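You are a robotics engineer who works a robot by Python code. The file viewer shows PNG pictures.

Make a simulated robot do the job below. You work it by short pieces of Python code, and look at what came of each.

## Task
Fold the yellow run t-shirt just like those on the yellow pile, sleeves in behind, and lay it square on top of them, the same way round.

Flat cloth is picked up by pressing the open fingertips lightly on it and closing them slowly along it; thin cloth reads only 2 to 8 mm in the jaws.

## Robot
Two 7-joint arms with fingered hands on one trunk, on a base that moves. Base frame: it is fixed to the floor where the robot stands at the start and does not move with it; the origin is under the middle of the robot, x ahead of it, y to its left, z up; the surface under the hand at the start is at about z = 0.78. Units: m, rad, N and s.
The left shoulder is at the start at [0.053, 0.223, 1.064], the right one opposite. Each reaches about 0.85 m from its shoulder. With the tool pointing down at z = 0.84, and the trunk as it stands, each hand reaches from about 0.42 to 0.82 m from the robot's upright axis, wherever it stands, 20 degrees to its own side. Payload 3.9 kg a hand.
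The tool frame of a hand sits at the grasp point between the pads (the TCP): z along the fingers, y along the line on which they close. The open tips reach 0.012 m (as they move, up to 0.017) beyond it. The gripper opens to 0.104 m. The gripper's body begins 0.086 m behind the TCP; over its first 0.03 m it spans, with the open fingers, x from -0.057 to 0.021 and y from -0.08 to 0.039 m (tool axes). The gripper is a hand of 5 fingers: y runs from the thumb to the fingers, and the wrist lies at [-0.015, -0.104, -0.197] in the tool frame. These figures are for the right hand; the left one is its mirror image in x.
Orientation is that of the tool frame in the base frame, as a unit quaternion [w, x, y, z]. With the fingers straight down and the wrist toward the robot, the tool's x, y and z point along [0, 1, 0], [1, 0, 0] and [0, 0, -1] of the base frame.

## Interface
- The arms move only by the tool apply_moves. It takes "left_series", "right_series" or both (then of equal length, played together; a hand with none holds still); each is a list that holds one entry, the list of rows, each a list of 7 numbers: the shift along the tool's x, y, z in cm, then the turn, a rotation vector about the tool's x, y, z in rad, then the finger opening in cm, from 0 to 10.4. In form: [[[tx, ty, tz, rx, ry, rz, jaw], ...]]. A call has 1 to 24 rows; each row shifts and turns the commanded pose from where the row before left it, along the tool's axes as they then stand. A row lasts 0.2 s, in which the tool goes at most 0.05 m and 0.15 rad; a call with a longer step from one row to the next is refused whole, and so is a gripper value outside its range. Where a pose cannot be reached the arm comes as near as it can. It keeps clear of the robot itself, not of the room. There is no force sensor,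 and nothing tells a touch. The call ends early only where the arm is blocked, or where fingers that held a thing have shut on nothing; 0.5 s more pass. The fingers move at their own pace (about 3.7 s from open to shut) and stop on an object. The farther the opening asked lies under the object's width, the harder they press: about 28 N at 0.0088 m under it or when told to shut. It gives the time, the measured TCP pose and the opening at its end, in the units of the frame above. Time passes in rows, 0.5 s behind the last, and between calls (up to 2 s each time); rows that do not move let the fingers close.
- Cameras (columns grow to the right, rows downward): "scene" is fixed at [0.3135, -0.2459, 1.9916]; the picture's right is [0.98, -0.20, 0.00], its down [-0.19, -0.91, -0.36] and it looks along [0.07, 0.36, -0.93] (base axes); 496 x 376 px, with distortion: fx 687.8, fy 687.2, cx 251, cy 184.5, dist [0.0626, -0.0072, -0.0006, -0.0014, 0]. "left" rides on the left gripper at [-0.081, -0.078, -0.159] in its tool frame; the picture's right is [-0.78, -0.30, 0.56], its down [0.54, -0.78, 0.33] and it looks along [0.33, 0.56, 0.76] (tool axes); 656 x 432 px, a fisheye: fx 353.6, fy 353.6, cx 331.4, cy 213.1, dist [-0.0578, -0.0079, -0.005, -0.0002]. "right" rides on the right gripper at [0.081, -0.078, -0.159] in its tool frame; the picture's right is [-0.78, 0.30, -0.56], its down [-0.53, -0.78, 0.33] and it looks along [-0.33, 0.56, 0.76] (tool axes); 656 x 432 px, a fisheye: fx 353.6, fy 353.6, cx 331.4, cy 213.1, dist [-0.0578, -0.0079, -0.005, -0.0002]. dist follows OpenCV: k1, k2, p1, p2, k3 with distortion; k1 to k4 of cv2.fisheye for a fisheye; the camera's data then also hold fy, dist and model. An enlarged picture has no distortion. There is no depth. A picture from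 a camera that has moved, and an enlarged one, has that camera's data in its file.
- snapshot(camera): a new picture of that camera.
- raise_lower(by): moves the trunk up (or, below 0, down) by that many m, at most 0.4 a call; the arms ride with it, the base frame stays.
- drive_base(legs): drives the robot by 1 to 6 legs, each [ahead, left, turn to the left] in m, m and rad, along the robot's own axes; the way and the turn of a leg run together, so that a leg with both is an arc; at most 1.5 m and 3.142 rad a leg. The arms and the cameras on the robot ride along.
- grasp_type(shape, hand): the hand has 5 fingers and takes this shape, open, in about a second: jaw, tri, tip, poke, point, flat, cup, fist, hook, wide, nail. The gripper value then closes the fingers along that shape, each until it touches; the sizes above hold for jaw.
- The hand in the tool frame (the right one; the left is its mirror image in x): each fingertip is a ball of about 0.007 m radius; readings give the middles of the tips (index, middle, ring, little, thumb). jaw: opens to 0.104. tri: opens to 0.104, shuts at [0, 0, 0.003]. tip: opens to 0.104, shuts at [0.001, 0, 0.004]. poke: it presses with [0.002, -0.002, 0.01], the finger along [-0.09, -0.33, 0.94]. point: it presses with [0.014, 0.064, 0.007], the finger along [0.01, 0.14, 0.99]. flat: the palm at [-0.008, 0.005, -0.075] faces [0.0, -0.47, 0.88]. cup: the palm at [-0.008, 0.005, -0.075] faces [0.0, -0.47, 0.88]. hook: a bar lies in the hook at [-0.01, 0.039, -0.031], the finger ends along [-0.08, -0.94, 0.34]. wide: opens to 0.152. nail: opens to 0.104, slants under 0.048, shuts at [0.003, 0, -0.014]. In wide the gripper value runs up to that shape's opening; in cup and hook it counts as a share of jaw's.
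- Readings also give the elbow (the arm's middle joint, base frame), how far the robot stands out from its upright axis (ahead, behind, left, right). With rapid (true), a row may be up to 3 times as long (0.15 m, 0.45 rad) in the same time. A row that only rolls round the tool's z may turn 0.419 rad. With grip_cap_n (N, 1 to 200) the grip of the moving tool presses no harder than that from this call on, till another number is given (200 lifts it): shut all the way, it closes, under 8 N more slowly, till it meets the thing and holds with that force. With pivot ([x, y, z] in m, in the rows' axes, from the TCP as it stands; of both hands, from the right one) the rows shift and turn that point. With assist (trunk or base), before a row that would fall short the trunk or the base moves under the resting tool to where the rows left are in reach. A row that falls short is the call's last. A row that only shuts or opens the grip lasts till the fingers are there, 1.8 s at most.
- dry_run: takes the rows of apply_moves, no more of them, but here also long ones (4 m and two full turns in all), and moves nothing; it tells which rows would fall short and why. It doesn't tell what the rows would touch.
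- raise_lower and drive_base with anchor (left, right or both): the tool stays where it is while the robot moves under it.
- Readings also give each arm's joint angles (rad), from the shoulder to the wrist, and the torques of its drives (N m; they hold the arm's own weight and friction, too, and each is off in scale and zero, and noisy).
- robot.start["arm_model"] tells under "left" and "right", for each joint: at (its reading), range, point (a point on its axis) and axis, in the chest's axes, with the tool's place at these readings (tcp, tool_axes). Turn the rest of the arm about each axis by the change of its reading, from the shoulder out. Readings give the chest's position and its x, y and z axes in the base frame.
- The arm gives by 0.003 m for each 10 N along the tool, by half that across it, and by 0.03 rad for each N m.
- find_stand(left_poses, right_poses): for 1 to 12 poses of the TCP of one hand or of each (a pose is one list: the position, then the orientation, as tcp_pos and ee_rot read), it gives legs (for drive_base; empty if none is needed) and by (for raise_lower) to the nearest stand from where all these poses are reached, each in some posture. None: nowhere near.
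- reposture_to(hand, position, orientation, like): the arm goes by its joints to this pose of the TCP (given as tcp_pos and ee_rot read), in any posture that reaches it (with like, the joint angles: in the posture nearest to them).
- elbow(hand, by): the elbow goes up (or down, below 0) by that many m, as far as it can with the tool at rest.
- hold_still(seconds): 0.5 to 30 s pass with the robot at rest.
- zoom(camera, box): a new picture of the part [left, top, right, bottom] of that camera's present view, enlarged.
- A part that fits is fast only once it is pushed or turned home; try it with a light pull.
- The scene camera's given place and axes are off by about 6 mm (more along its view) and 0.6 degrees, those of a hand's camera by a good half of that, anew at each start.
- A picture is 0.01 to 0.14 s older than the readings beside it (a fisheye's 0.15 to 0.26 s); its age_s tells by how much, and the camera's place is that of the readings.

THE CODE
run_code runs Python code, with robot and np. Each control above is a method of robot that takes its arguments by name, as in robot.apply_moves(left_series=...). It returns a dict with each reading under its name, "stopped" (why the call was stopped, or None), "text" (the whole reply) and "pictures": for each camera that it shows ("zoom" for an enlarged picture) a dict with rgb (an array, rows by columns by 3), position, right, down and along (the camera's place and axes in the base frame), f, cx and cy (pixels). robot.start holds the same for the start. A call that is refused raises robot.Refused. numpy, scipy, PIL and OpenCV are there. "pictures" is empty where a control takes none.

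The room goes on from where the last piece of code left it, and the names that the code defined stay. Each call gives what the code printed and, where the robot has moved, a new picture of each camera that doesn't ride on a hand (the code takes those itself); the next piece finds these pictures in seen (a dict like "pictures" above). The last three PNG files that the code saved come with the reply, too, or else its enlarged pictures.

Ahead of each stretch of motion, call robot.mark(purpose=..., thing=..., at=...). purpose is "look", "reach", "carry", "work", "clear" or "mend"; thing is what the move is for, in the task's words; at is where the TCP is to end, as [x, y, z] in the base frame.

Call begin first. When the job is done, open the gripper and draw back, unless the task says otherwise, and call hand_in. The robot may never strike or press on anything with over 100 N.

Request:
begin()

```text
The code runs in /workdir/runs/start0.
time: 0.0
left_tcp_pos: [0.4699, 0.2511, 1.062]
left_ee_rot: [0.0, 0.706, 0.708, -0.001]
left_grip_width: 0.1037
left_shape: jaw
left_fingertips: [[-0.006, 0.0585, 0.0024], [0.0113, 0.059, 0.0036], [0.0291, 0.06, -0.0003], [0.0424, 0.0571, -0.0194], [0.0005, -0.0592, 0.0013]]
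left_joint angles: [1.965, 1.035, -1.178, 2.018, 1.408, -1.695, 0.934]
left_joint torques: [10.89, -1.86, 6.14, -1.44, -0.72, 0.46, -0.01]
left_elbow: [0.228, 0.495, 1.116]
right_tcp_pos: [0.5776, -0.1754, 1.0096]
right_ee_rot: [-0.001, 0.707, 0.707, -0.001]
right_grip_width: 0.1037
right_shape: jaw
right_fingertips: [[0.0063, 0.0582, 0.0025], [-0.0112, 0.0585, 0.0039], [-0.0279, 0.059, -0.0004], [-0.043, 0.0572, -0.0193], [-0.0002, -0.0596, 0.0017]]
right_joint angles: [1.644, 0.648, -0.997, 1.712, -2.115, 1.719, -2.283]
right_joint torques: [16.42, -1.06, 7.47, 0.09, -0.51, -0.49, -0.06]
right_elbow: [0.324, -0.407, 1.055]
trunk travel left (down, up): [-0.187, 0.204]
robot x, y, heading: [-0.0008, -0.0016, -0.0]
stands out: [0.65, 0.42, 0.57, 0.49]
chest position: [0.0153, 0.0005, 1.0697]
chest axes: [[0.9886, 0.0, -0.1508], [0.0, 1.0, -0.0005], [0.1508, 0.0005, 0.9886]]
at 0 s; pictures: scene
```

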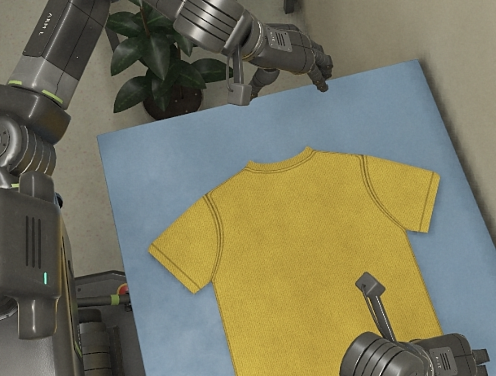

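```python
import numpy as np, cv2
from PIL import Image
print(robot.start.keys())
print(robot.start['arm_model'])
for c in ['scene','left','right']:
    r=robot.snapshot(camera=c)
    p=r['pictures'][c]
    print(c,{k:v for k,v in p.items() if k!='rgb'})
    im=Image.fromarray(p['rgb']); im=im.resize((im.width*2,im.height*2),Image.LANCZOS); im.save(f's0_{c}.png')
```

```text
dict_keys(['stopped', 'text', 'time', 'left_tcp_pos', 'left_ee_rot', 'left_grip_width', 'left_shape', 'left_fingertips', 'left_joint angles', 'left_joint torques', 'left_elbow', 'right_tcp_pos', 'right_ee_rot', 'right_grip_width', 'right_shape', 'right_fingertips', 'right_joint angles', 'right_joint torques', 'right_elbow', 'trunk travel left (down, up)', 'robot x, y, heading', 'stands out', 'chest position', 'chest axes', 'pictures', 'arm_model'])
{'left': {'at': [1.96559, 1.03515, -1.17862, 2.01778, 1.40831, -1.69506, 0.93445], 'range': [[-1.15192, 2.96706], [-0.40143, 2.56563], [-2.56563, 2.56563], [0.03491, 2.51327], [-2.86234, 2.86234], [-2.00713, 2.00713], [-3.00197, 3.00197]], 'point': [[0.0378, 0.153, 0.0005], [0.0378, 0.2225, 0.0005], [0.0841, 0.3071, 0.0199], [0.2037, 0.4948, 0.0784], [0.2486, 0.4291, 0.137], [0.3153, 0.2652, 0.2417], [0.3547, 0.2652, 0.2032]], 'axis': [[0.0001, -1.0, -0.0005], [-0.3864, -0.0005, 0.9223], [-0.4707, -0.8599, -0.1976], [0.6602, -0.1947, -0.7254], [-0.3244, 0.7972, -0.5092], [-0.5617, -0.5954, -0.5745], [-0.715, 0.0, 0.6991]], 'slides': [False, False, False, False, False, False, False], 'tcp': [0.4483, 0.2501, 0.0624], 'tool_axes': [[-0.001, 1.0, -0.0011], [0.9886, 0.0011, 0.1503], [0.1503, -0.0009, -0.9886]]}, 'right': {'at': [1.64462, 0.64682, -0.99606, 1.71217, -2.11464, 1.71828, -2.28359], 'range': [[-1.15192, 2.96706], [-0.40143, 2.56563], [-2.56563, 2.56563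], [0.03491, 2.51327], [-2.86234, 2.86234], [-2.00713, 2.00713], [-3.00197, 3.00197]], 'point': [[0.0378, -0.154, 0.0003], [0.0378, -0.2236, 0.0003], [0.116, -0.2828, 0.0062], [0.3078, -0.4076, 0.0316], [0.3584, -0.3453, 0.0892], [0.4296, -0.1915, 0.2057], [0.469, -0.1915, 0.1673]], 'axis': [[0.0001, -1.0, -0.0005], [0.0757, 0.0005, -0.9971], [0.7957, -0.6026, 0.0601], [-0.3902, -0.4342, 0.8119], [0.3465, 0.7478, 0.5664], [-0.5281, 0.6545, -0.5411], [0.7159, 0.0005, -0.6982]], 'slides': [False, False, False, False, False, False, False], 'tcp': [0.5628, -0.1764, 0.0266], 'tool_axes': [[0.0001, 1.0, 0.0008], [0.9884, -0.0002, 0.1516], [0.1516, 0.0008, -0.9884]]}}
scene {'position': array([ 0.3135, -0.2459,  1.9916]), 'right': array([ 0.98  , -0.1992,  0.    ]), 'down': array([-0.1856, -0.9129, -0.3635]), 'along': array([ 0.0724,  0.3562, -0.9316]), 'f': 687.8, 'cx': 251.0, 'cy': 184.5, 'fy': 687.2, 'dist': array([ 0.0626, -0.0072, -0.0006, -0.0014,  0.    ]), 'model': 'radial', 'age_s': 0.045}
left {'position': array([0.392 , 0.1697, 1.2212]), 'right': array([-0.2961, -0.7781, -0.554 ]), 'down': array([-0.7778,  0.5331, -0.333 ]), 'along': array([ 0.5544,  0.3323, -0.7631]), 'f': 353.6, 'cx': 331.4, 'cy': 213.1, 'fy': 353.6, 'dist': array([-0.0578, -0.0079, -0.005 , -0.0002]), 'model': 'fisheye', 'age_s': 0.182}
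right {'position': array([ 0.4998, -0.0943,  1.1694]), 'right': array([ 0.2958, -0.7755,  0.5578]), 'down': array([-0.7772, -0.5348, -0.3315]), 'along': array([ 0.5554, -0.3354, -0.7609]), 'f': 353.6, 'cx': 331.4, 'cy': 213.1, 'fy': 353.6, 'dist': array([-0.0578, -0.0079, -0.005 , -0.0002]), 'model': 'fisheye', 'age_s': 0.188}
at 0 s; pictures: s0_scene.png, s0_left.png, s0_right.png
```

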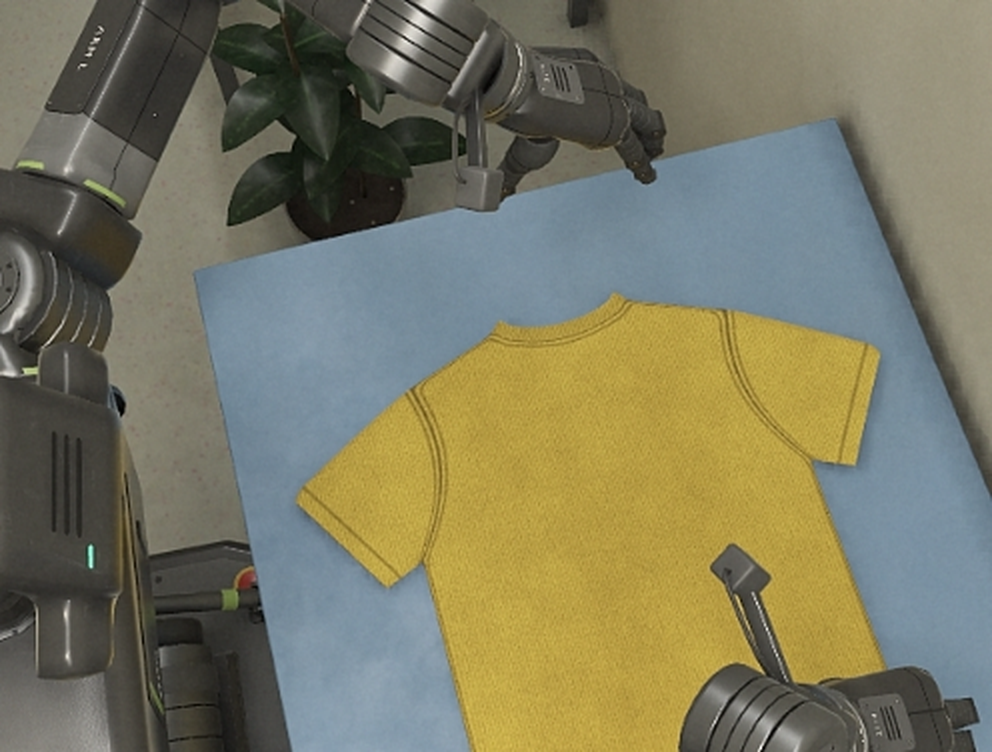

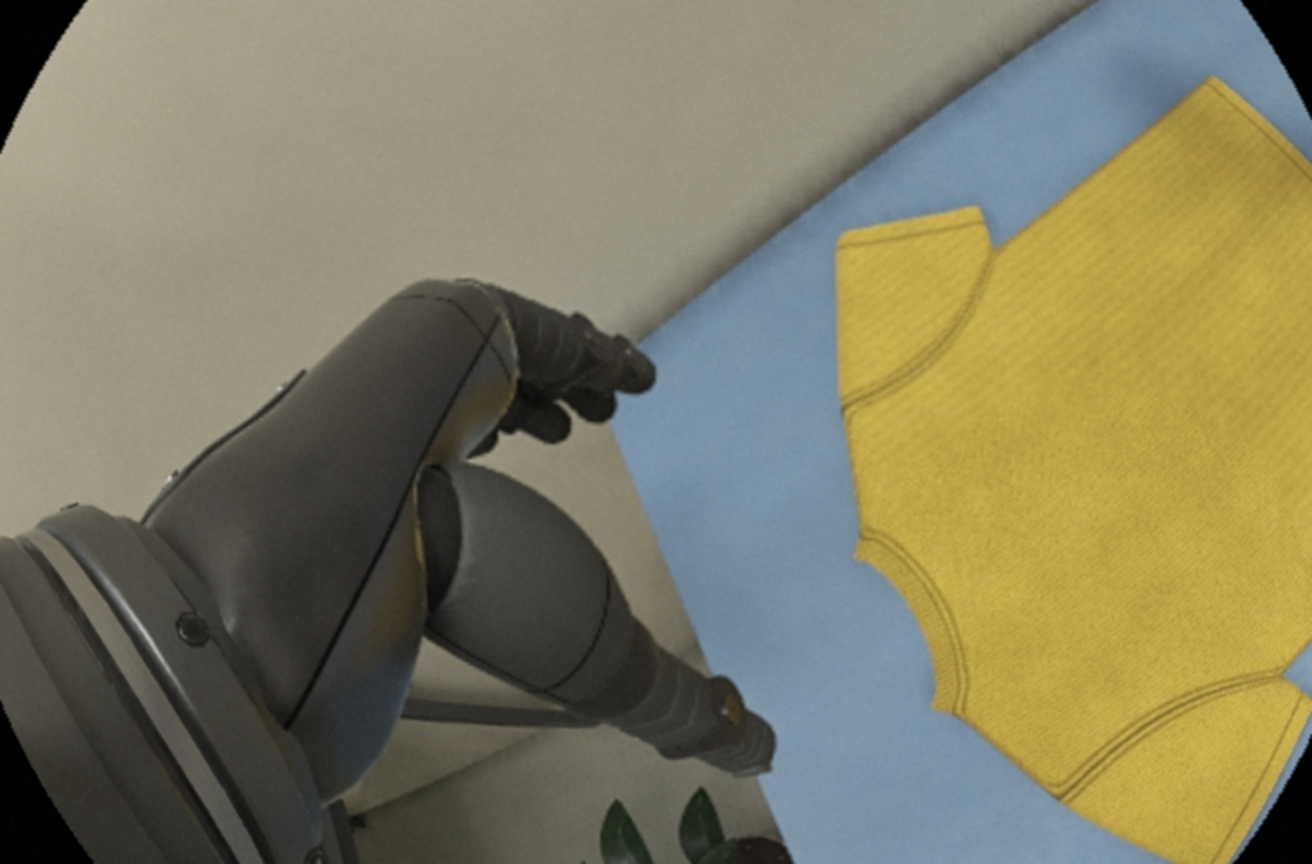

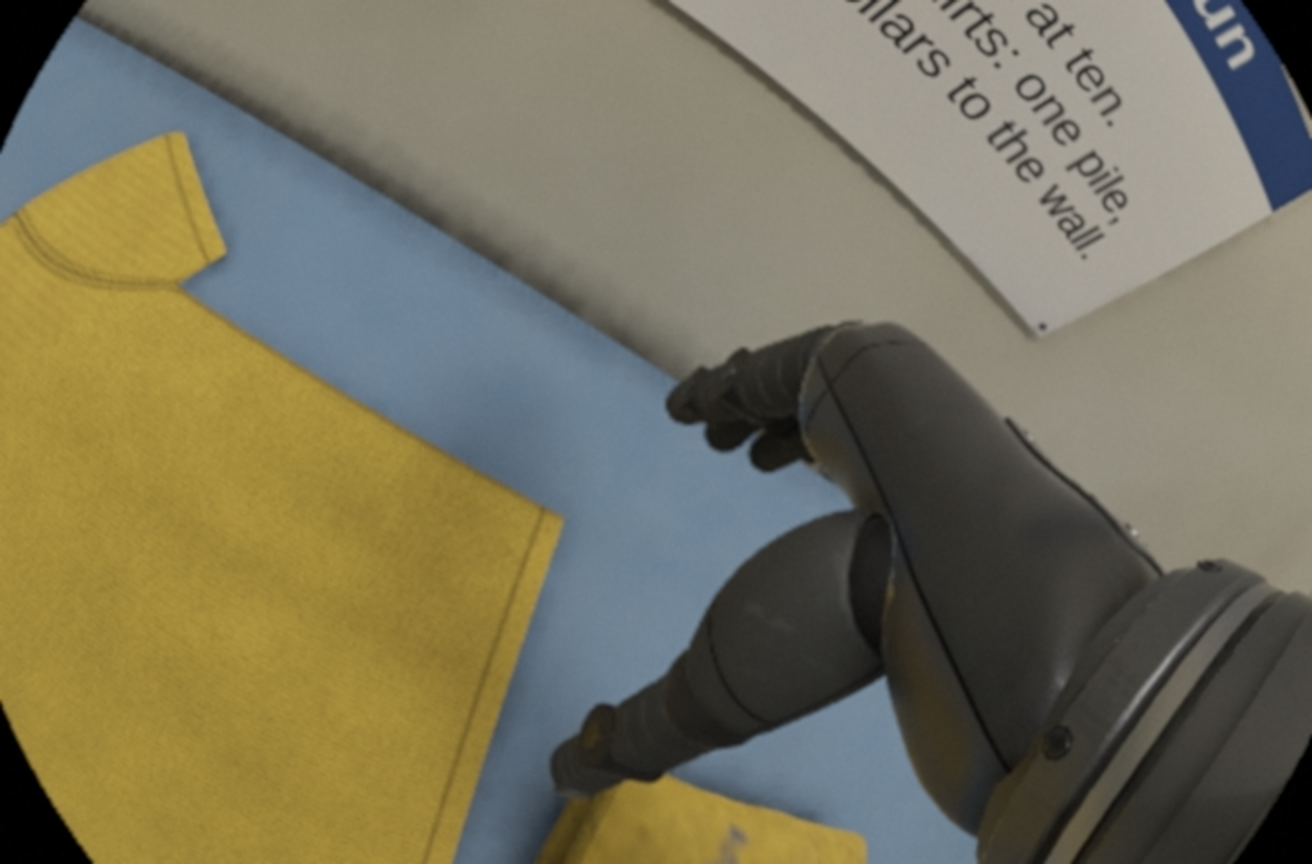

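```python
from scipy.spatial.transform import Rotation as Rot, Slerp
def proj(p,P):
    P=np.asarray(P,float); sh=P.shape[:-1]; Q=P.reshape(-1,3)-p['position']
    x=Q@p['right']; y=Q@p['down']; z=Q@p['along']
    f=p['f']; fy=p.get('fy',f); m=p.get('model',None); d=p.get('dist',None)
    if m=='fisheye':
        r=np.hypot(x,y); th=np.arctan2(r,z); t2=th*th
        td=th*(1+d[0]*t2+d[1]*t2**2+d[2]*t2**3+d[3]*t2**4)
        u=f*td*x/np.maximum(r,1e-9)+p['cx']; v=fy*td*y/np.maximum(r,1e-9)+p['cy']
        bad=th>1.25
    else:
        zz=np.maximum(z,1e-6); a=x/zz; b=y/zz; bad=z<=0
        if d is not None and m is not None:
            r2=a*a+b*b; k=1+d[0]*r2+d[1]*r2**2+d[4]*r2**3
            a,b=a*k+2*d[2]*a*b+d[3]*(r2+2*a*a), b*k+d[2]*(r2+2*b*b)+2*d[3]*a*b
            bad|=r2>1.5
        u=f*a+p['cx']; v=fy*b+p['cy']
    u[bad]=-1e4; v[bad]=-1e4
    return np.stack([u,v],-1).reshape(sh+(2,))
def ray(p,u,v):
    f=p['f']; fy=p.get('fy',f); m=p.get('model',None); d=p.get('dist',None)
    K=np.array([[f,0,p['cx']],[0,fy,p['cy']],[0,0,1.]]); pt=np.array([[[u,v]]],float)
    if m=='fisheye': a,b=cv2.fisheye.undistortPoints(pt,K,np.array(d,float))[0,0]
    elif m is not None and d is not None: a,b=cv2.undistortPoints(pt,K,np.array(d,float))[0,0]
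    else: a,b=(u-p['cx'])/f,(v-p['cy'])/fy
    w=a*p['right']+b*p['down']+p['along']; return w/np.linalg.norm(w)
def bp(p,u,v,z=0.78):
    w=ray(p,u,v); return p['position']+w*(z-p['position'][2])/w[2]
def tri(obs):
    A=np.zeros((3,3)); b=np.zeros(3)
    for p,u,v in obs:
        w=ray(p,u,v); M=np.eye(3)-np.outer(w,w); A+=M; b+=M@p['position']
    X=np.linalg.solve(A,b)
    return X,[np.linalg.norm(np.cross(ray(p,u,v),X-p['position'])) for p,u,v in obs]
def ortho(p,z=0.78,xr=(0.1,0.95),yr=(-0.8,0.6),res=0.001,grid=0.05,name=None):
    xs=np.arange(xr[1],xr[0],-res); ys=np.arange(yr[1],yr[0],-res)
    Y,X=np.meshgrid(ys,xs); uv=proj(p,np.stack([X,Y,np.full_like(X,z)],-1)).astype(np.float32)
    im=cv2.remap(np.ascontiguousarray(p['rgb']),uv[...,0],uv[...,1],cv2.INTER_CUBIC)
    if grid:
        ov=im.copy()
        for x in np.arange(np.ceil(xr[0]/grid)*grid,xr[1],grid):
            r=int(round((xr[1]-x)/res)); cv2.line(ov,(0,r),(im.shape[1],r),(255,255,255),1)
        for y in np.arange(np.ceil(yr[0]/grid)*grid,yr[1],grid):
            c=int(round((yr[1]-y)/res)); cv2.line(ov,(c,0),(c,im.shape[0]),(255,255,255),1)
        im=cv2.addWeighted(ov,0.3,im,0.7,0)
        for x in np.arange(np.ceil(xr[0]/grid)*grid,xr[1],grid):
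            r=int(round((xr[1]-x)/res)); cv2.putText(im,f'{x:.2f}',(2,r-2),0,0.4,(255,0,0),1)
        for y in np.arange(np.ceil(yr[0]/grid)*grid,yr[1],grid):
            c=int(round((yr[1]-y)/res)); cv2.putText(im,f'{y:.2f}',(c+1,12),0,0.4,(255,0,0),1)
    if name: Image.fromarray(im).save(name)
    return im
def snap(c): return robot.snapshot(camera=c)['pictures'][c]
def save(p,name,s=2):
    im=Image.fromarray(p['rgb']); im.resize((int(im.width*s),int(im.height*s)),Image.LANCZOS).save(name)
P0={c:snap(c) for c in ['scene','left','right']}
for c in P0: ortho(P0[c],name=f'o0_{c}.png')
```

```text
at 0 s; pictures: o0_scene.png, o0_left.png, o0_right.png
```

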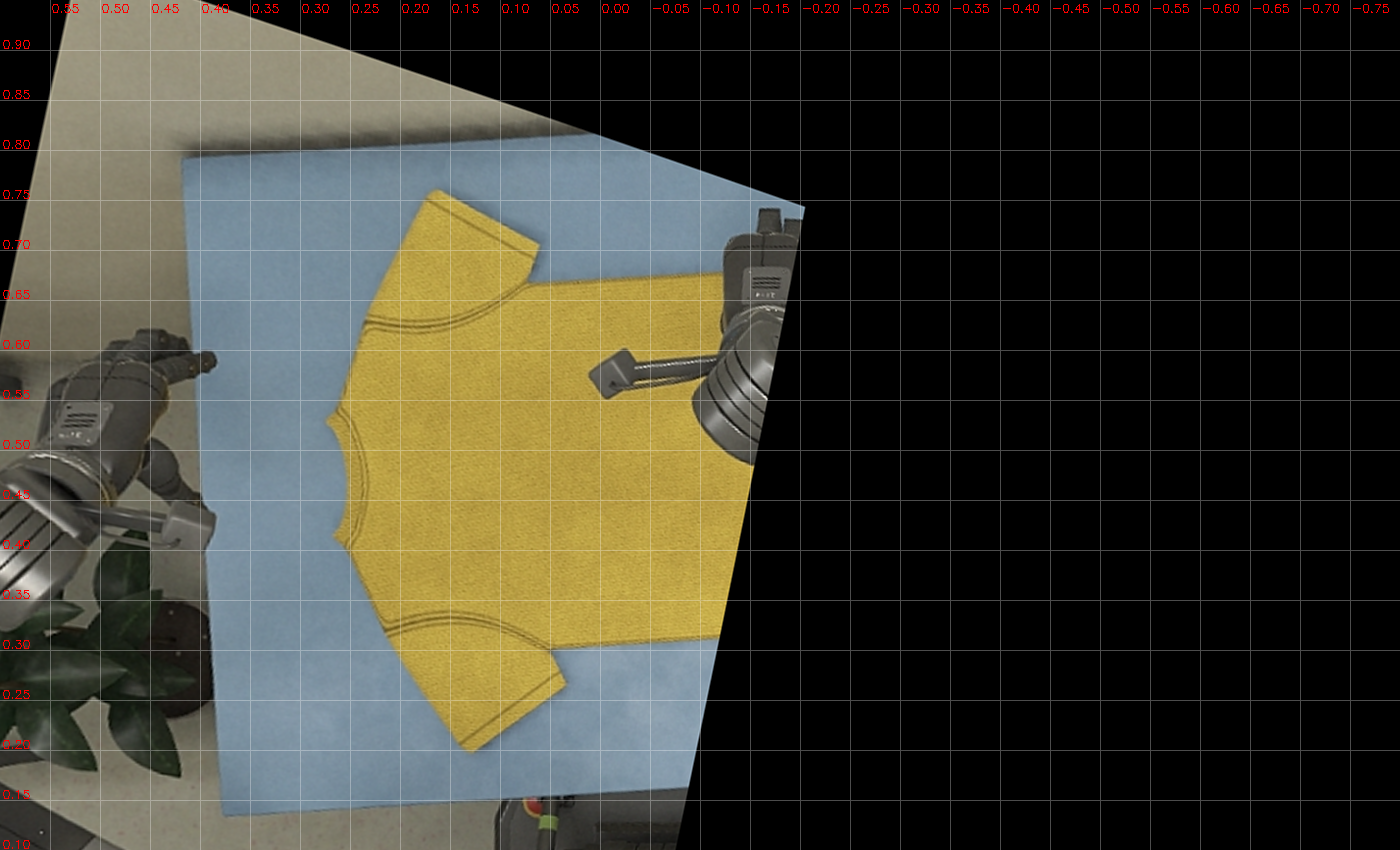

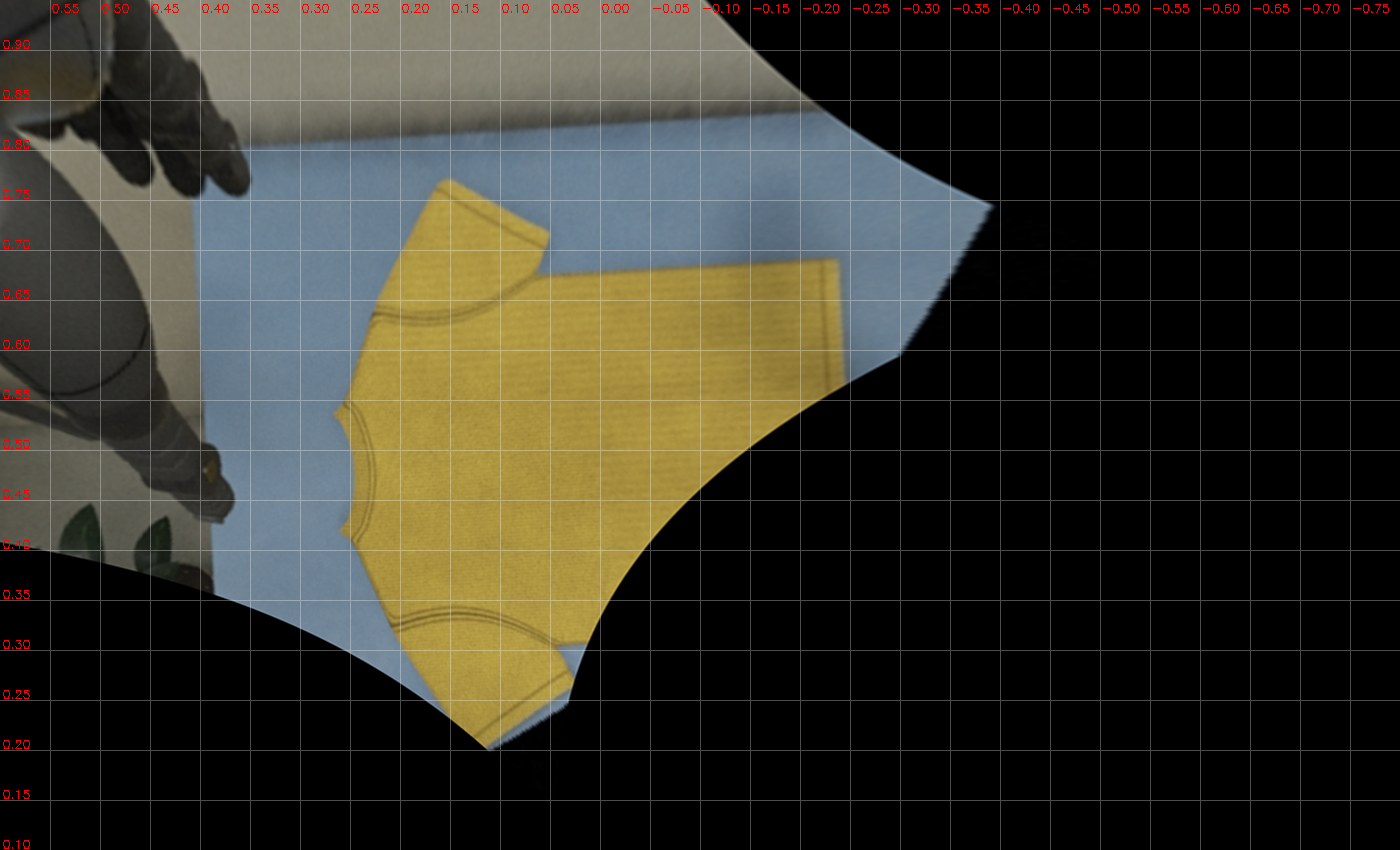

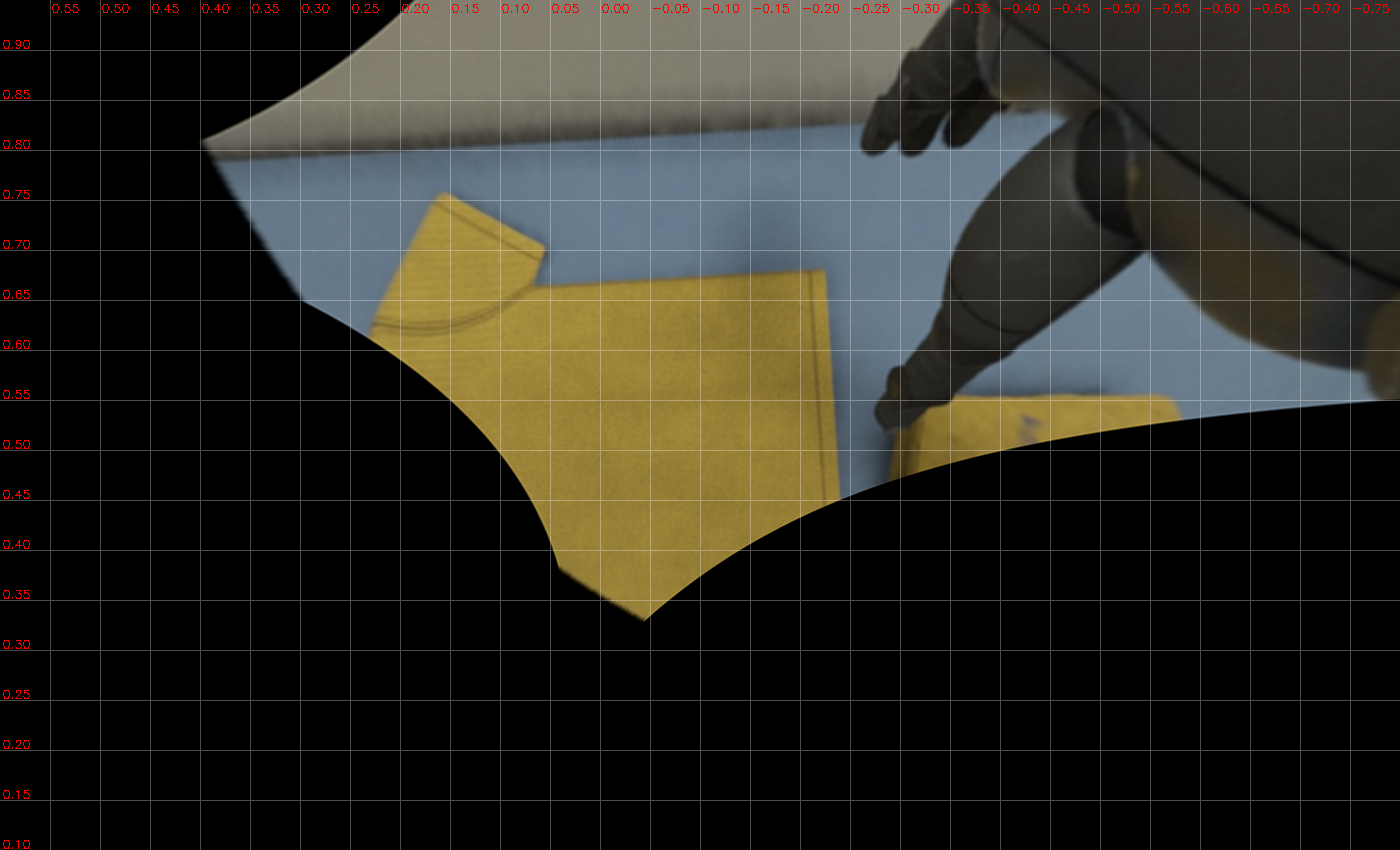

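```python
def q2R(q): return Rot.from_quat([q[1],q[2],q[3],q[0]])
def R2q(R):
    q=R.as_quat(); return [float(q[3]),float(q[0]),float(q[1]),float(q[2])]
RD=Rot.from_matrix(np.array([[0,1,0],[1,0,0],[0,0,-1.]]).T)
def Ryaw(deg): return Rot.from_euler('z',deg,degrees=True)*RD
S=dict(robot.start)
def upd(r):
    global S
    S.update({k:v for k,v in r.items() if k!='pictures'})
    return r
def pose(h): return np.array(S[h+'_tcp_pos'],float), q2R(S[h+'_ee_rot'])
def rows_from(p0,R0,wps):
    rows=[]; p,R=np.array(p0,float),R0
    for (p1,R1,g) in wps:
        d=R.inv().apply(np.array(p1)-p)*100; w=(R.inv()*R1).as_rotvec()
        rows.append([float(x) for x in list(d)+list(w)+[g]]); p,R=np.array(p1,float),R1
    return rows
def lin(p0,R0,p1,R1,g0,g1,n=None,vs=0.04,vr=0.13,ease=False):
    p0=np.array(p0,float); p1=np.array(p1,float); w=(R0.inv()*R1).as_rotvec()
    if n is None: n=max(1,int(np.ceil(max(np.linalg.norm(p1-p0)/vs,np.linalg.norm(w)/vr))))
    out=[]
    for i in range(1,n+1):
        s=i/n
        if ease: s=0.5*s+0.5*(3*s*s-2*s**3)
        out.append((p0+(p1-p0)*s,R0*Rot.from_rotvec(w*s),g0+(g1-g0)*s))
    return out
def show(r=None):
    r=r or S
    print('t',r.get('time'),'stopped',r.get('stopped'))
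    for h in ['left','right']:
        print(h,np.round(S[h+'_tcp_pos'],4),np.round(S[h+'_ee_rot'],3),'w',S[h+'_grip_width'],'q',S[h+'_joint angles'],'tau',S[h+'_joint torques'],'elb',S[h+'_elbow'])
    print('base',S['robot x, y, heading'],'chest',S['chest position'],'trunk',S['trunk travel left (down, up)'])
def campose(h,p,R):
    s=1 if h=='right' else -1
    c=dict(P0[h]); p0,R0=np.array(robot.start[h+'_tcp_pos']),q2R(robot.start[h+'_ee_rot'])
    D=R*R0.inv()
    c['position']=np.array(p)+D.apply(P0[h]['position']-p0)
    for k in ['right','down','along']: c[k]=D.apply(P0[h][k])
    return c
pile=np.array([[0.55,-0.31,0.82],[0.55,-0.57,0.82],[0.28,-0.57,0.82],[0.28,-0.31,0.82]])
for pp,yaw in [((0.40,-0.52,1.08),0),((0.38,-0.48,1.10),-30),((0.40,-0.48,1.08),-60),((0.36,-0.5,1.1),-15)]:
    print(pp,yaw,np.round(proj(campose('right',pp,Ryaw(yaw)),pile)).tolist())
    p,R=pose('right')
    print(robot.dry_run(right_series=[rows_from(p,R,lin(p,R,pp,Ryaw(yaw),10.4,10.4))])['text'][:600])
r=robot.zoom(camera='right',box=[320,0,656,200]); 
```

```text
(0.4, -0.52, 1.08) 0 [[132.0, 134.0], [284.0, 237.0], [209.0, 417.0], [26.0, 304.0]]
every row is in reach
right fingertips at the last pose, as now bent (base frame): [[0.456, -0.515, 1.078], [0.457, -0.532, 1.077], [0.457, -0.549, 1.081], [0.455, -0.564, 1.1], [0.339, -0.521, 1.078]]
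(0.38, -0.48, 1.1) -30 [[84.0, 180.0], [257.0, 197.0], [277.0, 385.0], [87.0, 393.0]]
every row is in reach
right fingertips at the last pose, as now bent (base frame): [[0.432, -0.504, 1.098], [0.424, -0.52, 1.097], [0.416, -0.534, 1.101], [0.406, -0.546, 1.12], [0.327, -0.451, 1.098]]
(0.4, -0.48, 1.08) -60 [[39.0, 269.0], [205.0, 182.0], [311.0, 352.0], [165.0, 464.0]]
every row is in reach
right fingertips at the last pose, as now bent (base frame): [[0.433, -0.528, 1.078], [0.418, -0.537, 1.077], [0.404, -0.545, 1.08], [0.39, -0.551, 1.099], [0.369, -0.429, 1.078]]
(0.36, -0.5, 1.1) -15 [[113.0, 141.0], [274.0, 202.0], [247.0, 386.0], [55.0, 333.0]]
every row is in reach
right fingertips at the last pose, as now bent (base frame): [[0.416, -0.51, 1.098], [0.413, -0.526, 1.097], [0.409, -0.543, 1.101], [0.403, -0.557, 1.12], [0.302, -0.485, 1.099]]
at 0 s; pictures: scene, 012_zoom.png
```

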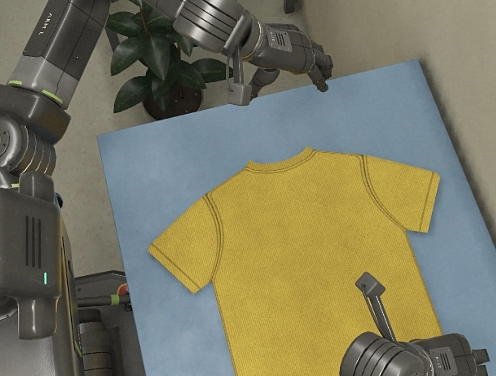

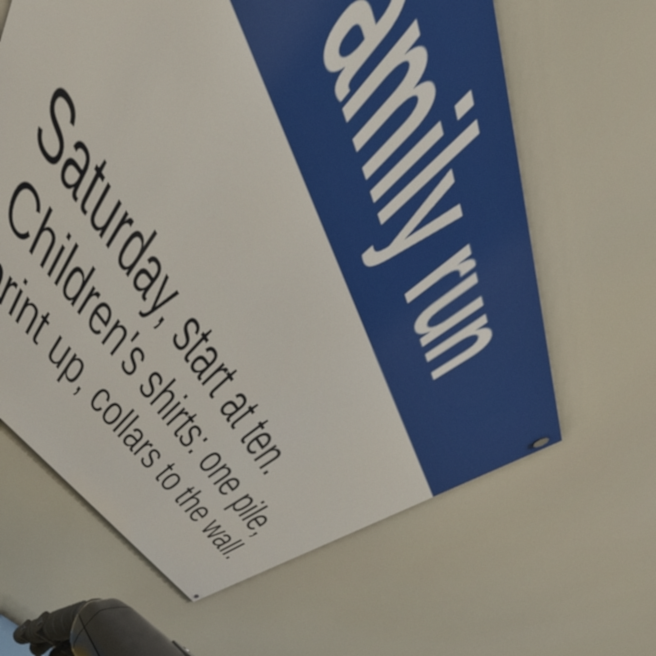

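```python
tgt=(0.38,-0.47,1.10)
robot.mark(purpose='look',thing='yellow pile',at=list(tgt))
p,R=pose('right')
r=upd(robot.apply_moves(right_series=[rows_from(p,R,lin(p,R,tgt,Ryaw(-15),10.4,10.4,n=10,ease=True))])); show(r)
P1=snap('right'); save(P1,'a.png'); ortho(P1,z=0.80,xr=(0.1,0.9),yr=(-0.95,0.1),name='b.png')
```

```text
t 3.3 stopped None
left [0.4695 0.2496 1.0623] [-0.001  0.706  0.708 -0.002] w 0.1037 q [1.963, 1.033, -1.18, 2.014, 1.407, -1.695, 0.934] tau [10.91, -1.59, 6.18, -1.71, -0.71, 0.49, -0.02] elb [0.229, 0.495, 1.116]
right [ 0.3792 -0.4708  1.1006] [0.001 0.793 0.609 0.003] w 0.1037 q [1.66, 1.511, -0.658, 1.908, -1.684, 1.845, -2.583] tau [6.41, -1.05, 6.7, -1.21, -0.44, -0.6, 0.1] elb [0.085, -0.549, 1.078]
base [-0.0008, -0.0016, -0.0] chest [0.0139, -0.0007, 1.0698] trunk [-0.187, 0.204]
at 3 s; pictures: scene, a.png, b.png
```

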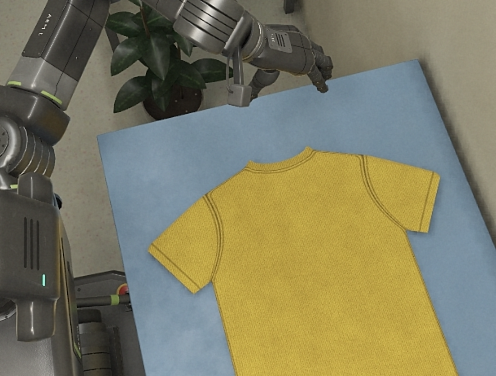

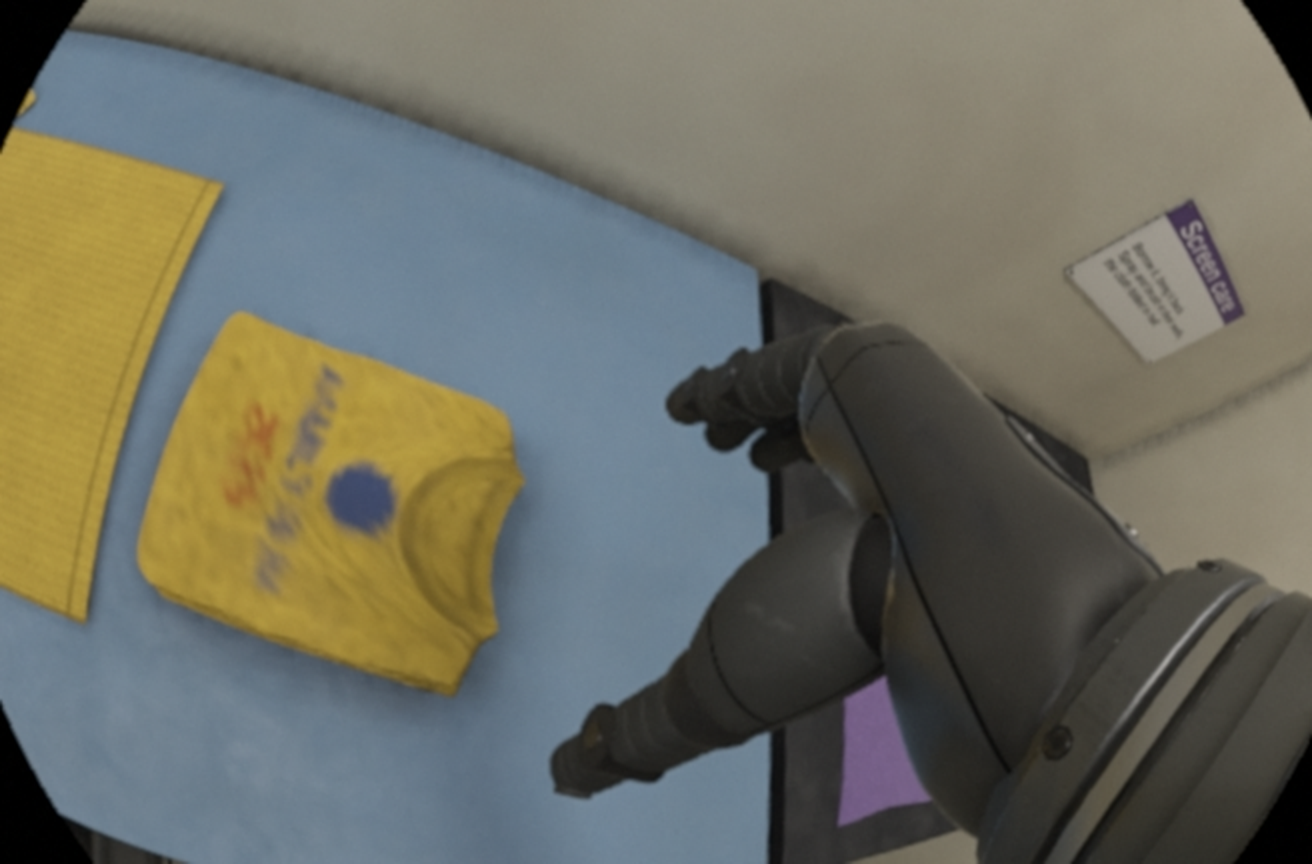

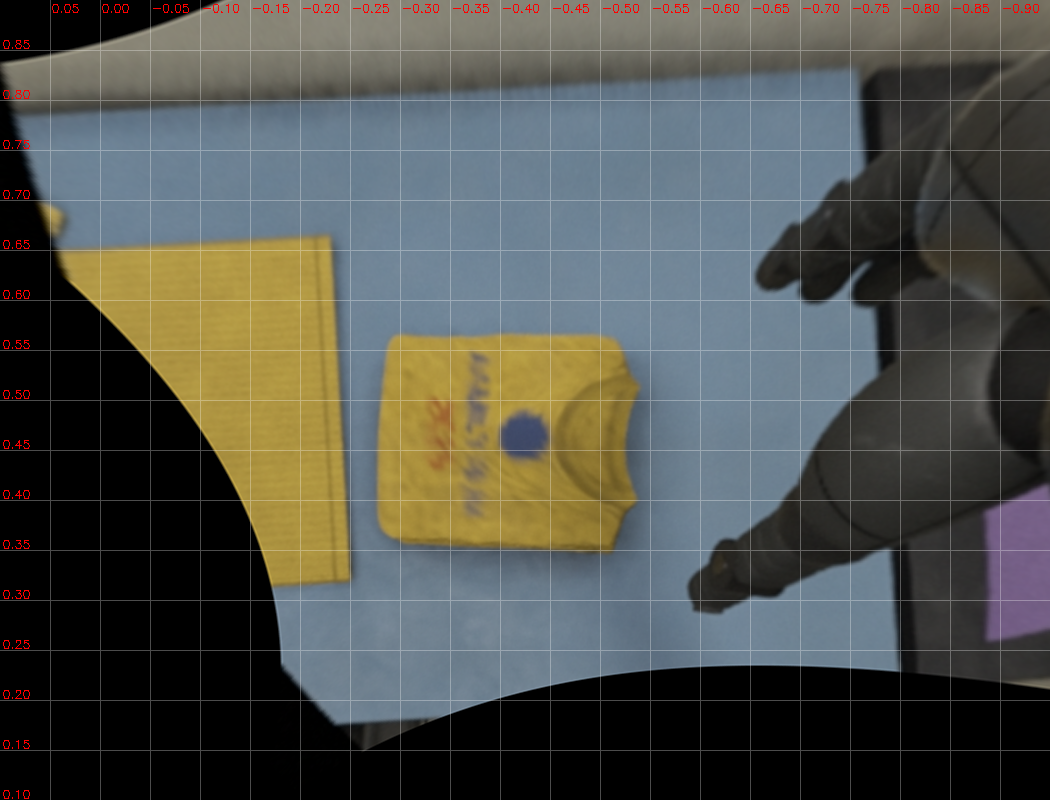

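```python
Z1=robot.zoom(camera='right',box=[50,140,280,370])['pictures']['zoom']; save(Z1,'a.png',1.6)
Z2=robot.zoom(camera='right',box=[60,250,170,360])['pictures']['zoom']; save(Z2,'b.png',1.4)
Z3=robot.zoom(camera='right',box=[170,250,280,360])['pictures']['zoom']; save(Z3,'c.png',1.4)
print({k:v for k,v in Z1.items() if k!='rgb'},Z1['rgb'].shape)
```

```text
{'position': array([ 0.3242, -0.3725,  1.2601]), 'right': array([ 0.081 , -0.8269,  0.5565]), 'down': array([-0.8869, -0.3146, -0.3383]), 'along': array([ 0.4548, -0.4662, -0.7589]), 'f': 573.1, 'cx': 740.4, 'cy': 206.1, 'age_s': 0.2} (656, 656, 3)
at 3 s; pictures: a.png, b.png, c.png
```

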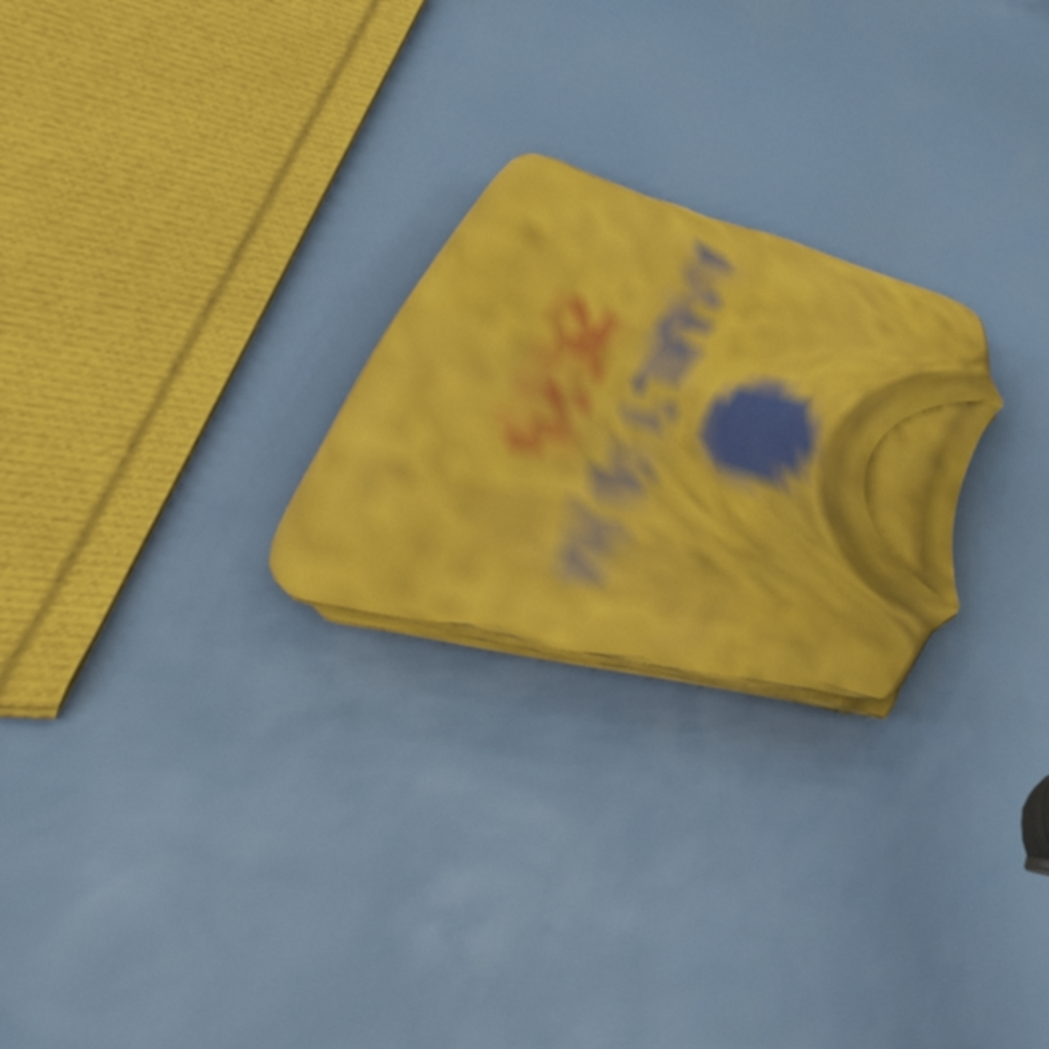

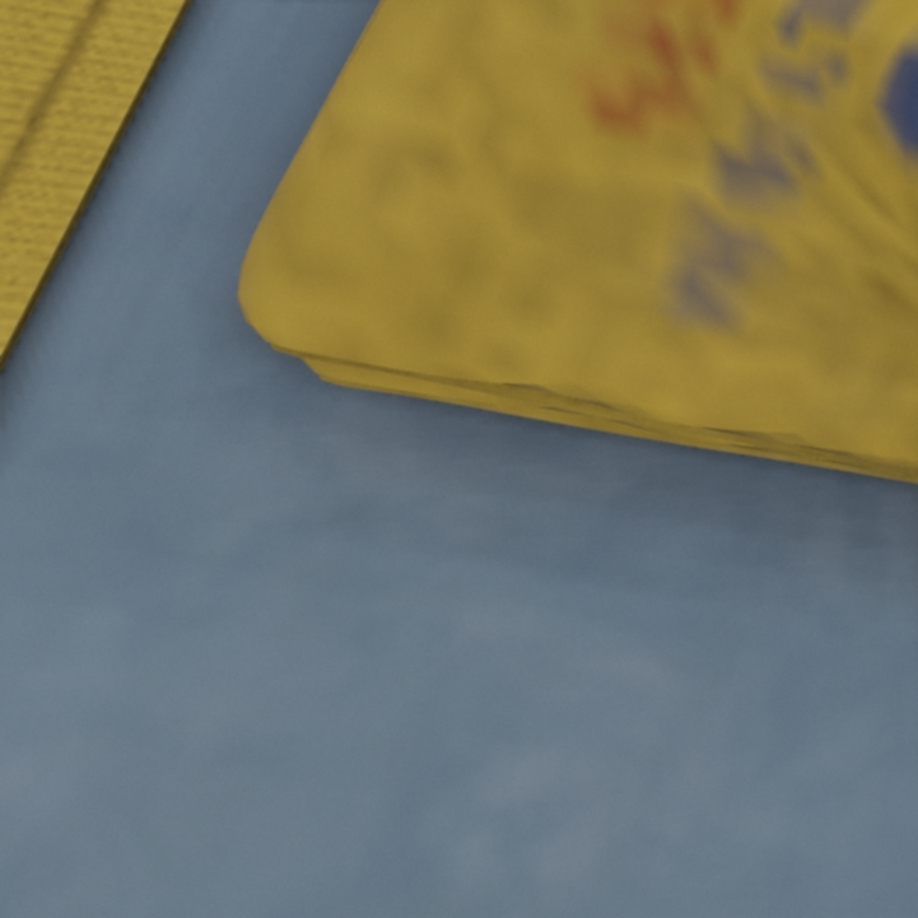

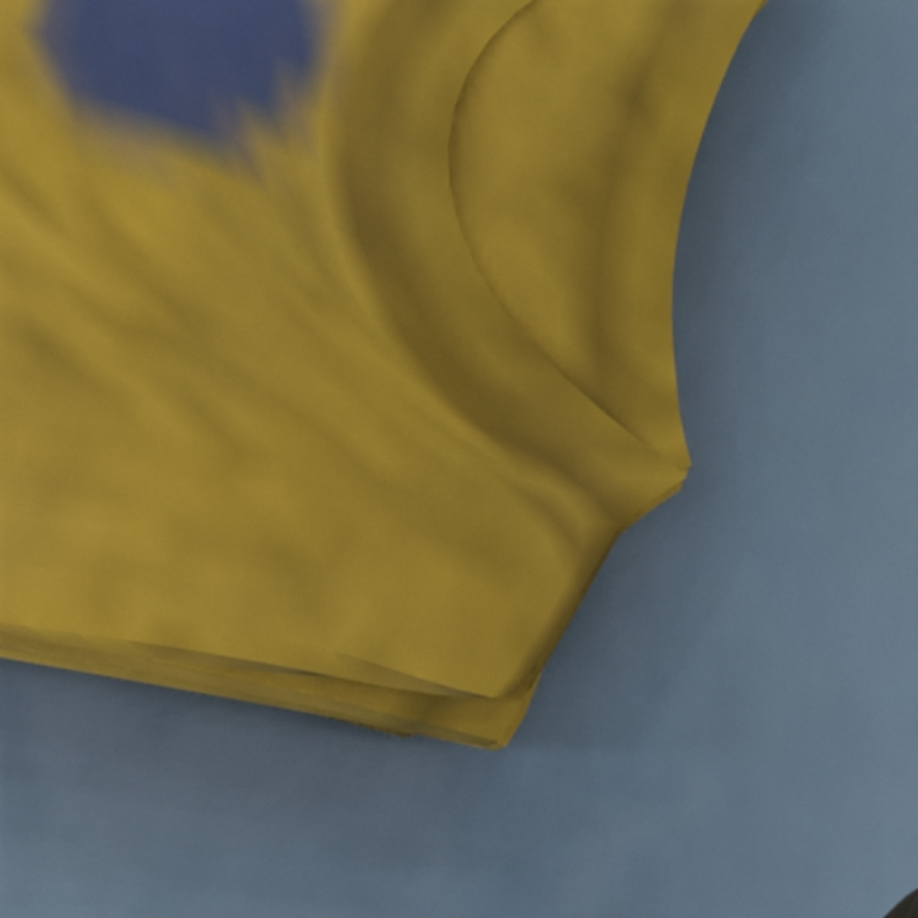

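```python
Sc=snap('scene')
ZS=robot.zoom(camera='scene',box=[130,60,446,376])['pictures']['zoom']
save(ZS,'a.png',1.5)
def yellow(rgb):
    a=rgb.astype(float); return (a[...,0]+a[...,1])/2-a[...,2]
def contour(p,z,xr,yr,res=0.001,th=25):
    im=ortho(p,z=z,xr=xr,yr=yr,res=res,grid=0); m=(yellow(im)>th+15).astype(np.uint8)
    cs,_=cv2.findContours(m,cv2.RETR_EXTERNAL,cv2.CHAIN_APPROX_NONE)
    out=[]
    for c in sorted(cs,key=cv2.contourArea,reverse=True)[:2]:
        if cv2.contourArea(c)<500: continue
        a=cv2.approxPolyDP(c,0.003/res,True)[:,0]
        out.append(np.stack([xr[1]-a[:,1]*res,yr[1]-a[:,0]*res],-1))
    return out
for nm,p in [('scene',Sc),('L',P0['left']),('R',P0['right']),('R1',P1)]:
    for z in (0.78,):
        print(nm,z,[np.round(c,3).tolist() for c in contour(p,z,(0.1,0.85),(-0.7,0.4))])
ims=[]
for z in (0.80,0.82,0.84):
    a=ortho(P0['right'],z=z,xr=(0.42,0.62),yr=(-0.62,-0.22),res=0.0006); b=ortho(P1,z=z,xr=(0.42,0.62),yr=(-0.62,-0.22),res=0.0006)
    ims.append(np.hstack([a,b]))
Image.fromarray(np.vstack(ims)).save('b.png')
```

```text
scene 0.78 [[[0.682, -0.192], [0.667, 0.071], [0.672, 0.074], [0.702, 0.062], [0.708, 0.065], [0.76, 0.165], [0.751, 0.175], [0.646, 0.229], [0.543, 0.262], [0.531, 0.273], [0.508, 0.26], [0.471, 0.252], [0.438, 0.255], [0.414, 0.266], [0.396, 0.25], [0.303, 0.207], [0.202, 0.137], [0.2, 0.125], [0.264, 0.036], [0.298, 0.051], [0.302, 0.047], [0.313, -0.119]]]
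L 0.78 [[[0.69, -0.233], [0.675, 0.063], [0.679, 0.065], [0.711, 0.052], [0.721, 0.057], [0.769, 0.147], [0.769, 0.157], [0.758, 0.167], [0.656, 0.22], [0.553, 0.253], [0.538, 0.265], [0.514, 0.252], [0.479, 0.245], [0.447, 0.247], [0.419, 0.259], [0.398, 0.241], [0.32, 0.207], [0.234, 0.152], [0.204, 0.117], [0.264, 0.028], [0.272, 0.027], [0.303, 0.044], [0.308, 0.012], [0.361, -0.015], [0.428, -0.066], [0.504, -0.15], [0.566, -0.244], [0.674, -0.238]]]
R 0.78 [[[0.752, 0.163], [0.642, 0.221], [0.613, 0.232], [0.557, 0.157], [0.501, 0.103], [0.447, 0.067], [0.381, 0.04], [0.33, -0.044], [0.396, -0.131], [0.451, -0.239], [0.68, -0.222], [0.664, 0.066], [0.669, 0.068], [0.697, 0.057], [0.706, 0.06], [0.756, 0.153]], [[0.533, -0.579], [0.549, -0.571], [0.554, -0.561], [0.554, -0.354], [0.545, -0.345], [0.54, -0.326], [0.517, -0.31], [0.516, -0.298], [0.471, -0.292], [0.473, -0.298], [0.486, -0.303], [0.507, -0.303], [0.517, -0.309], [0.476, -0.31], [0.506, -0.427], [0.512, -0.426], [0.508, -0.441]]]
R1 0.78 [[[0.662, 0.058], [0.655, 0.06], [0.637, 0.054], [0.548, -0.034], [0.463, -0.098], [0.388, -0.138], [0.315, -0.162], [0.32, -0.242], [0.676, -0.223], [0.679, -0.218]], [[0.57, -0.287], [0.473, -0.274], [0.387, -0.274], [0.369, -0.282], [0.359, -0.303], [0.352, -0.517], [0.387, -0.528], [0.403, -0.542], [0.439, -0.531], [0.465, -0.53], [0.499, -0.536], [0.52, -0.545], [0.569, -0.522], [0.575, -0.501], [0.576, -0.432], [0.575, -0.294]]]
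at 3 s; pictures: a.png, b.png
```

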